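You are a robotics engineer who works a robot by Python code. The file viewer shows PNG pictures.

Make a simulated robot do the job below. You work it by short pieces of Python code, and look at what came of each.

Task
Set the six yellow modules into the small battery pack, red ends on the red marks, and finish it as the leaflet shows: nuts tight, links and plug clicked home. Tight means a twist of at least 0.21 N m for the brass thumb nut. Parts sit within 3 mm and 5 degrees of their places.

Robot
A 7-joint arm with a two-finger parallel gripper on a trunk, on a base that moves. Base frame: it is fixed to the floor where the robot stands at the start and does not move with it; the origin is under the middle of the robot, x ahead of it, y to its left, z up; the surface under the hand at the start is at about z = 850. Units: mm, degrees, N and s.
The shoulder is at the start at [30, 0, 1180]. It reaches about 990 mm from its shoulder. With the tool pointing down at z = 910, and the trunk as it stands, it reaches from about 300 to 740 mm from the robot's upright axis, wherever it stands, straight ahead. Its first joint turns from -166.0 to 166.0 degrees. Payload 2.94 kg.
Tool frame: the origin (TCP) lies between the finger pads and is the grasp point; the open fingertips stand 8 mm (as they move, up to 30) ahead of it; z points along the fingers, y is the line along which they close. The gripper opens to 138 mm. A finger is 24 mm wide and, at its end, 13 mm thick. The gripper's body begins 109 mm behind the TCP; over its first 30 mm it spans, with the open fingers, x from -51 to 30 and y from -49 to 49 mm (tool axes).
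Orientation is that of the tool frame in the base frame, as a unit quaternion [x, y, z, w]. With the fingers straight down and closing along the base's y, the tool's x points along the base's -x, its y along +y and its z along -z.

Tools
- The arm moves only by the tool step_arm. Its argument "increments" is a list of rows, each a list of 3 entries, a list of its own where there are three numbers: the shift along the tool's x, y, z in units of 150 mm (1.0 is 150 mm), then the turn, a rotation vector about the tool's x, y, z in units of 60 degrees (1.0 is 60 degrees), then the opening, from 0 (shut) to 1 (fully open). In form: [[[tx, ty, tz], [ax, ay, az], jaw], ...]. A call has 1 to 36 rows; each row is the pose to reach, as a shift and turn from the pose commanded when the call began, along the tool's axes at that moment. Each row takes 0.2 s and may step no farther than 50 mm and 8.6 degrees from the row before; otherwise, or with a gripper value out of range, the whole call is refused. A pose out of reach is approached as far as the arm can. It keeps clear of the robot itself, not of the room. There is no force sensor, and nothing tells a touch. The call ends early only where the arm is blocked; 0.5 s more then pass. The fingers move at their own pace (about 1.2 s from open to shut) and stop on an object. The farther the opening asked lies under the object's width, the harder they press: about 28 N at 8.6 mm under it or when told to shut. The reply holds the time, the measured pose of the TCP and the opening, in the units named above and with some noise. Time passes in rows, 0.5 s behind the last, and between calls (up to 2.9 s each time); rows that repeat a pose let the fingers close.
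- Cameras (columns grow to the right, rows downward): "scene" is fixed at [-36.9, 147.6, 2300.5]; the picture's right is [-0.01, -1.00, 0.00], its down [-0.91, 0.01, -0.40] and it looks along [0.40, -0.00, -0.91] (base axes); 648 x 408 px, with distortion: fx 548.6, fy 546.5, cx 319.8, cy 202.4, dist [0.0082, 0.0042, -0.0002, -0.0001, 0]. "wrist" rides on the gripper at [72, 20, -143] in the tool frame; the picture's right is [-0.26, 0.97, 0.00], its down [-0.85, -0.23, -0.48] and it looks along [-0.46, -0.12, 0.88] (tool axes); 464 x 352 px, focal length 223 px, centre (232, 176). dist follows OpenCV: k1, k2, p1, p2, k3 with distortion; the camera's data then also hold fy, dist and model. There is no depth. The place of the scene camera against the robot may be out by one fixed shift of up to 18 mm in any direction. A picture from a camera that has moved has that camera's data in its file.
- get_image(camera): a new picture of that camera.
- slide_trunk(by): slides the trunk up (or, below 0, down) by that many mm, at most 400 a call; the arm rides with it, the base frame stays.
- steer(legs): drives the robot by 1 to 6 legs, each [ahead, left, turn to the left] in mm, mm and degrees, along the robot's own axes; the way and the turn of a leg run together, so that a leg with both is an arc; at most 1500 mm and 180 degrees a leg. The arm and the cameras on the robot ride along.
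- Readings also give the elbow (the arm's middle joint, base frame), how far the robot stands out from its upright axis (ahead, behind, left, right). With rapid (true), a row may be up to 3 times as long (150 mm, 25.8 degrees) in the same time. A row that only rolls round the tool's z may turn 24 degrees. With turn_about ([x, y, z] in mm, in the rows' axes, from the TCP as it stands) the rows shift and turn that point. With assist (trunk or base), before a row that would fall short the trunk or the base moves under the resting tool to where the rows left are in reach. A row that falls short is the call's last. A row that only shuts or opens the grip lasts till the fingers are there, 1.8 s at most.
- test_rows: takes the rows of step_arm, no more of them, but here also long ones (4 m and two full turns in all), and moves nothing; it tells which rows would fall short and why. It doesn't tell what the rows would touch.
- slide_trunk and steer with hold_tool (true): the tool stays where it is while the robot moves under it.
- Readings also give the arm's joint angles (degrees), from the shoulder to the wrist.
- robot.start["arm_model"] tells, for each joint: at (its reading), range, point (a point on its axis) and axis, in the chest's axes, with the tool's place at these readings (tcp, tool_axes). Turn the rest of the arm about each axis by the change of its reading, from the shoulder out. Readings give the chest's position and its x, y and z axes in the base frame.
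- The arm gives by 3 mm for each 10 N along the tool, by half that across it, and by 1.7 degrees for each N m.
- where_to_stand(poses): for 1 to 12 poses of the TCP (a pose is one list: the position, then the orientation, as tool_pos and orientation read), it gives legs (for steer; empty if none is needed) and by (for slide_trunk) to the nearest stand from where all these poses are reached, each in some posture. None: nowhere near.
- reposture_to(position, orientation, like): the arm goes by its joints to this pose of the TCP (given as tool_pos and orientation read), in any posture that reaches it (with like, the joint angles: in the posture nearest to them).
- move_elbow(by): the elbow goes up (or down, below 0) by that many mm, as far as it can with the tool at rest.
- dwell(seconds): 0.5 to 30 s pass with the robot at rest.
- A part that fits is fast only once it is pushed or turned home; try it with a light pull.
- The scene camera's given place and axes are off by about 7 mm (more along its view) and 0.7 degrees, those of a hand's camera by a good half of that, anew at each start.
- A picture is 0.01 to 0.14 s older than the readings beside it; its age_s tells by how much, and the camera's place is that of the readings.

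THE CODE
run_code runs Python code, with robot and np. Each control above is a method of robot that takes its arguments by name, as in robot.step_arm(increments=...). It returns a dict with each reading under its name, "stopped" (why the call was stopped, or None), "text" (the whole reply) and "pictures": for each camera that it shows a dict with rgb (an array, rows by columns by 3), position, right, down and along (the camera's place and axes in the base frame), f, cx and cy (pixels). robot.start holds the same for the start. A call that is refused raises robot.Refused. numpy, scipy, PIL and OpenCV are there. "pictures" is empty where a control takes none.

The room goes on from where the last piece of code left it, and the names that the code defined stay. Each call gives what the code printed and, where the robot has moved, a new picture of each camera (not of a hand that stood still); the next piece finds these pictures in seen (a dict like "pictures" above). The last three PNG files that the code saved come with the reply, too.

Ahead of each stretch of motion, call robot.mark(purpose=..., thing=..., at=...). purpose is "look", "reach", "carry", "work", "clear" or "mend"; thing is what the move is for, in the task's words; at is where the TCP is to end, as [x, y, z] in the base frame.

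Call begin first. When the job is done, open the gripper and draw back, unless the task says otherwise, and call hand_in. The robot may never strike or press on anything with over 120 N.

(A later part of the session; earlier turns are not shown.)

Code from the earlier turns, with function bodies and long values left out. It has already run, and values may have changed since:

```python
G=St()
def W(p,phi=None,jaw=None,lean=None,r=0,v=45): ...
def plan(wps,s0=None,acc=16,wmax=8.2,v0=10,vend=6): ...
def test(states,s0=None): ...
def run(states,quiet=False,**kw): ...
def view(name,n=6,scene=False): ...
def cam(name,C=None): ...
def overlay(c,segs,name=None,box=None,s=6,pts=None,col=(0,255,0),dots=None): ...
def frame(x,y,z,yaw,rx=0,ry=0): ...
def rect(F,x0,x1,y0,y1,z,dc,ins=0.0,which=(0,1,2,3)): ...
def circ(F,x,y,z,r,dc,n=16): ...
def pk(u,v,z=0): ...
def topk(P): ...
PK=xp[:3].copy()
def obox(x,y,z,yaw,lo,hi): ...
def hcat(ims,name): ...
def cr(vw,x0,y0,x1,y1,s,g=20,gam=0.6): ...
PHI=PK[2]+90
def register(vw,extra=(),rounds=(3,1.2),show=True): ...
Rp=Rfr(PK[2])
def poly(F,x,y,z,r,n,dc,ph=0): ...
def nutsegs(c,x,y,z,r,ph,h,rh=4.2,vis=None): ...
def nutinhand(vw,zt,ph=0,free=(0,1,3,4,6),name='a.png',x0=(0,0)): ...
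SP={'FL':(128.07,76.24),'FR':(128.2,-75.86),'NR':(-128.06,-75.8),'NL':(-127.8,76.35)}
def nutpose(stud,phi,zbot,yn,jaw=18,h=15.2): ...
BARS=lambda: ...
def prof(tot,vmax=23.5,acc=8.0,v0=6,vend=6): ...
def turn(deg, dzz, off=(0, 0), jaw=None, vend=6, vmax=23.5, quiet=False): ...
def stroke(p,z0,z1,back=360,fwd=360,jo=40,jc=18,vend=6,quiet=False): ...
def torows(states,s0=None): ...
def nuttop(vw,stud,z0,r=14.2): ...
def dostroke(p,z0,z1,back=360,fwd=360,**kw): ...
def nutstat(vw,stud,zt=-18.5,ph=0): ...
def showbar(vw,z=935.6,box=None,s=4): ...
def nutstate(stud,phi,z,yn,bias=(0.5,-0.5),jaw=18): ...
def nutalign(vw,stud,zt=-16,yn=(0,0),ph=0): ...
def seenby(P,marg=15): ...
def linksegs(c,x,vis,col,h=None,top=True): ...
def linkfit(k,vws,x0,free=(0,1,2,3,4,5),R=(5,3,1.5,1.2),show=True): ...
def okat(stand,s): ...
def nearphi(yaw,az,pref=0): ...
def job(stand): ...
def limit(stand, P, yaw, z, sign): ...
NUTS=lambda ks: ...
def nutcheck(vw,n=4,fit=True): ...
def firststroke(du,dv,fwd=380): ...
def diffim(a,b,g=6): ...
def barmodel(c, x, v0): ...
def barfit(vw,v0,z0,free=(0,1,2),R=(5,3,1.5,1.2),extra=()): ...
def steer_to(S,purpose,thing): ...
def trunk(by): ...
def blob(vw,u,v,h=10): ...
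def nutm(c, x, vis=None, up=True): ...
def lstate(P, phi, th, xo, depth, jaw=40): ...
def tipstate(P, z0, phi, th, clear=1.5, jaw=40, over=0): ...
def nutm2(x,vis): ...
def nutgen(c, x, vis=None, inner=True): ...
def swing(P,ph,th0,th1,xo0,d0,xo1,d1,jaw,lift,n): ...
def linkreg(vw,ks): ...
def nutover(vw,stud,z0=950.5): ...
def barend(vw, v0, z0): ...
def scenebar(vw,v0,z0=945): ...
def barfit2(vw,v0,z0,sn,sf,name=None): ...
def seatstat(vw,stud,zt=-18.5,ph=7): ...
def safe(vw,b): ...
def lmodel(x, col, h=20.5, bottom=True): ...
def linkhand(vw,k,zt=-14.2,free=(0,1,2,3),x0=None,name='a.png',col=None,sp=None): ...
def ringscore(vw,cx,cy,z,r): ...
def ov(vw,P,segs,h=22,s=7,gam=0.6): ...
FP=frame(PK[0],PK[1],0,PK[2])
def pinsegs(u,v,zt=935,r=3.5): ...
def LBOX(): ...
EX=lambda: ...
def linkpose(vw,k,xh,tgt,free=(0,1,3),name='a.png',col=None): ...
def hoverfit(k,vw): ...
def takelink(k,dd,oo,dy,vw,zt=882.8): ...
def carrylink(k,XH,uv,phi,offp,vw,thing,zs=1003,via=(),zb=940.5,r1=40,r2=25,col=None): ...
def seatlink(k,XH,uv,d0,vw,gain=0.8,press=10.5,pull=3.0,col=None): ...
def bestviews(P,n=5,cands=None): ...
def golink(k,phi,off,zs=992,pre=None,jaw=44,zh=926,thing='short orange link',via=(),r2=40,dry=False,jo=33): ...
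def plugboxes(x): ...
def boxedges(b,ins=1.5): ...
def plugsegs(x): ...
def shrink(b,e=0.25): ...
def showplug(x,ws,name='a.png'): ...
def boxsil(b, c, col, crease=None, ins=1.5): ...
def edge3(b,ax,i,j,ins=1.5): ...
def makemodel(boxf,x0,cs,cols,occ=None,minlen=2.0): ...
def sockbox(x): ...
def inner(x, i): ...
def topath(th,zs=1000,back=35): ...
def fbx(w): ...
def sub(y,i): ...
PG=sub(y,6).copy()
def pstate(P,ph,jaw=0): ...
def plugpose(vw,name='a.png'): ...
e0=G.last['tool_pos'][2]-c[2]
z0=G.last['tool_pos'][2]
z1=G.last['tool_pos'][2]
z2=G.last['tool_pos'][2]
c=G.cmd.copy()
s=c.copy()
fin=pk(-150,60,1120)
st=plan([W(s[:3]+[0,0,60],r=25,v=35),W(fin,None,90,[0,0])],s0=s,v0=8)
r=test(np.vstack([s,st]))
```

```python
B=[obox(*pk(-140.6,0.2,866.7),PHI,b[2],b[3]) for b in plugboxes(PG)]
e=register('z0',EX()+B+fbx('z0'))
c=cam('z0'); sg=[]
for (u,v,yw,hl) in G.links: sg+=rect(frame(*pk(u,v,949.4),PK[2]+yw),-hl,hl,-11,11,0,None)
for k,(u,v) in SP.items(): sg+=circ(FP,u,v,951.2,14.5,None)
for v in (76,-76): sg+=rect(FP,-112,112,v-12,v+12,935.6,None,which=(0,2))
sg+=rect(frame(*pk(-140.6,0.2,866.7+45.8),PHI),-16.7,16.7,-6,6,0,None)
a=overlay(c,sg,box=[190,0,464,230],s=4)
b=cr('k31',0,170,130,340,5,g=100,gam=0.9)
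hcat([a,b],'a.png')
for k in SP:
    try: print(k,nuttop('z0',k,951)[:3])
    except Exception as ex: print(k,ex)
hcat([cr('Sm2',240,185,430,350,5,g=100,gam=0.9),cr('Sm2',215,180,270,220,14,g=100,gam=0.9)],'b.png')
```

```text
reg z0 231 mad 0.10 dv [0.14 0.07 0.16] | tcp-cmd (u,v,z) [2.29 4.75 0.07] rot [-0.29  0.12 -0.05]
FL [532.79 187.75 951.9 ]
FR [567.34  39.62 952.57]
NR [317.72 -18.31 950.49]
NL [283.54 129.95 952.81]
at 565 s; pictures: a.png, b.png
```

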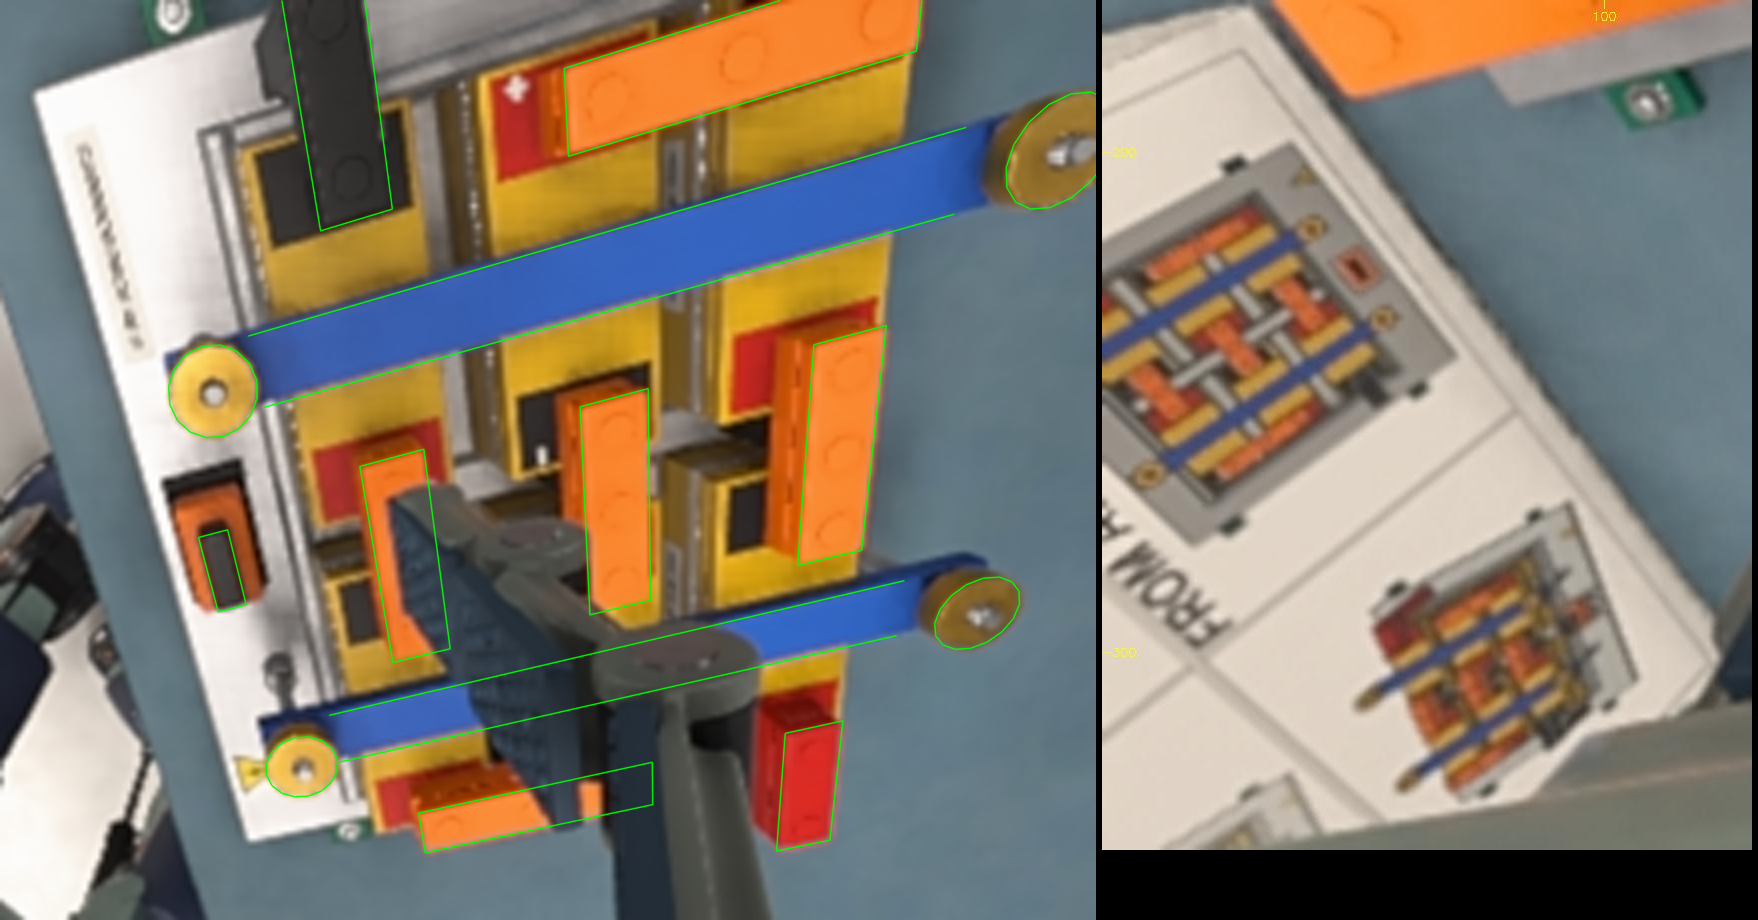

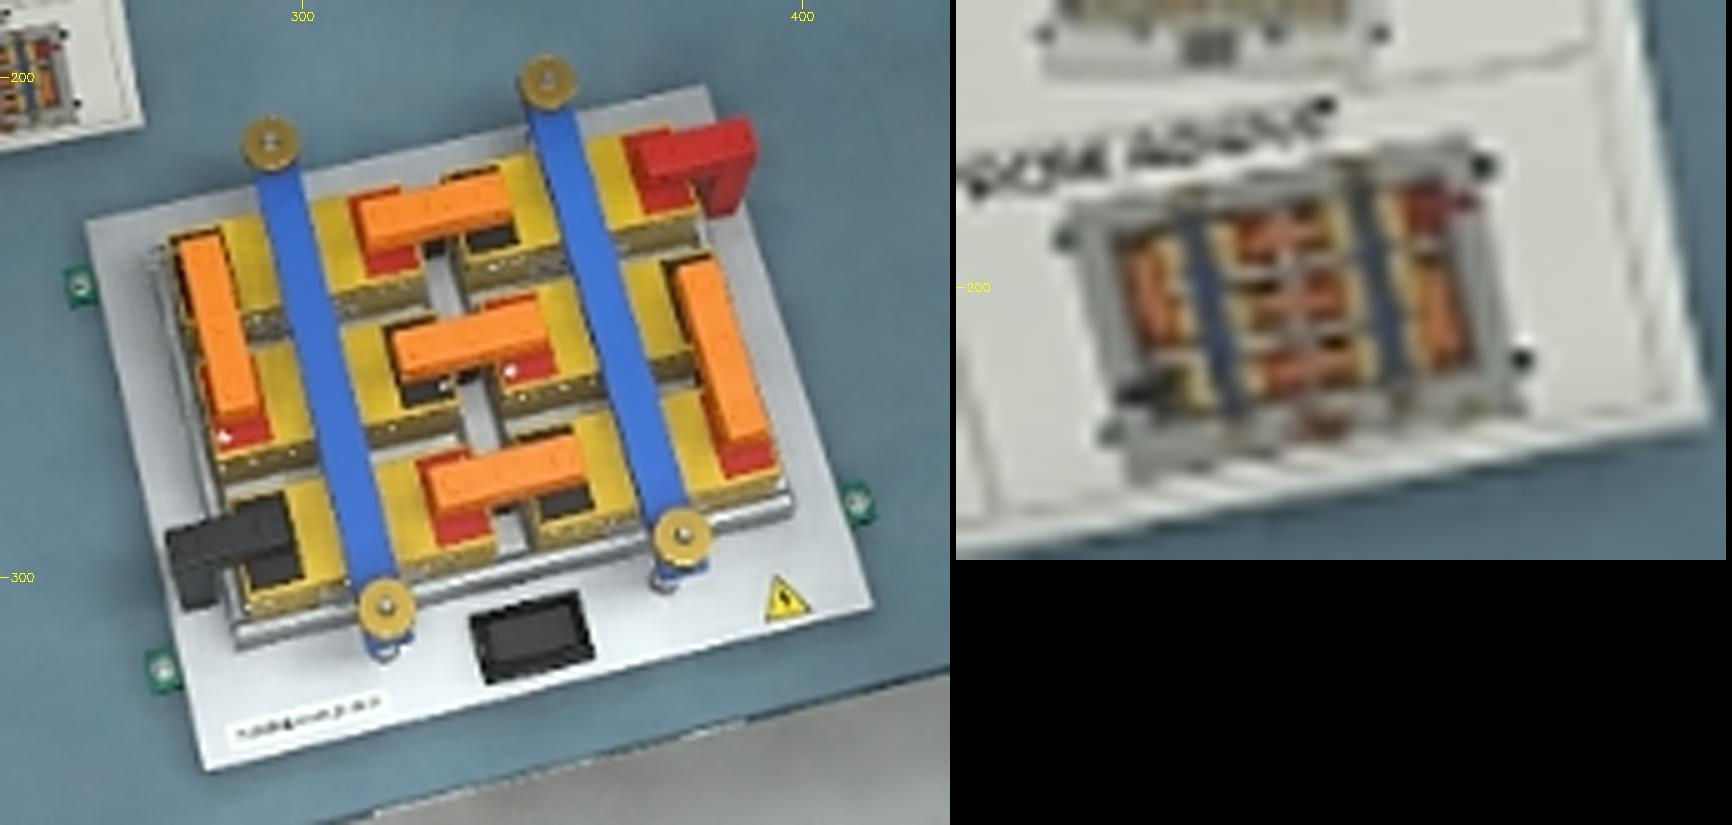

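Request:
hand_in()

```text
Handed in.
```

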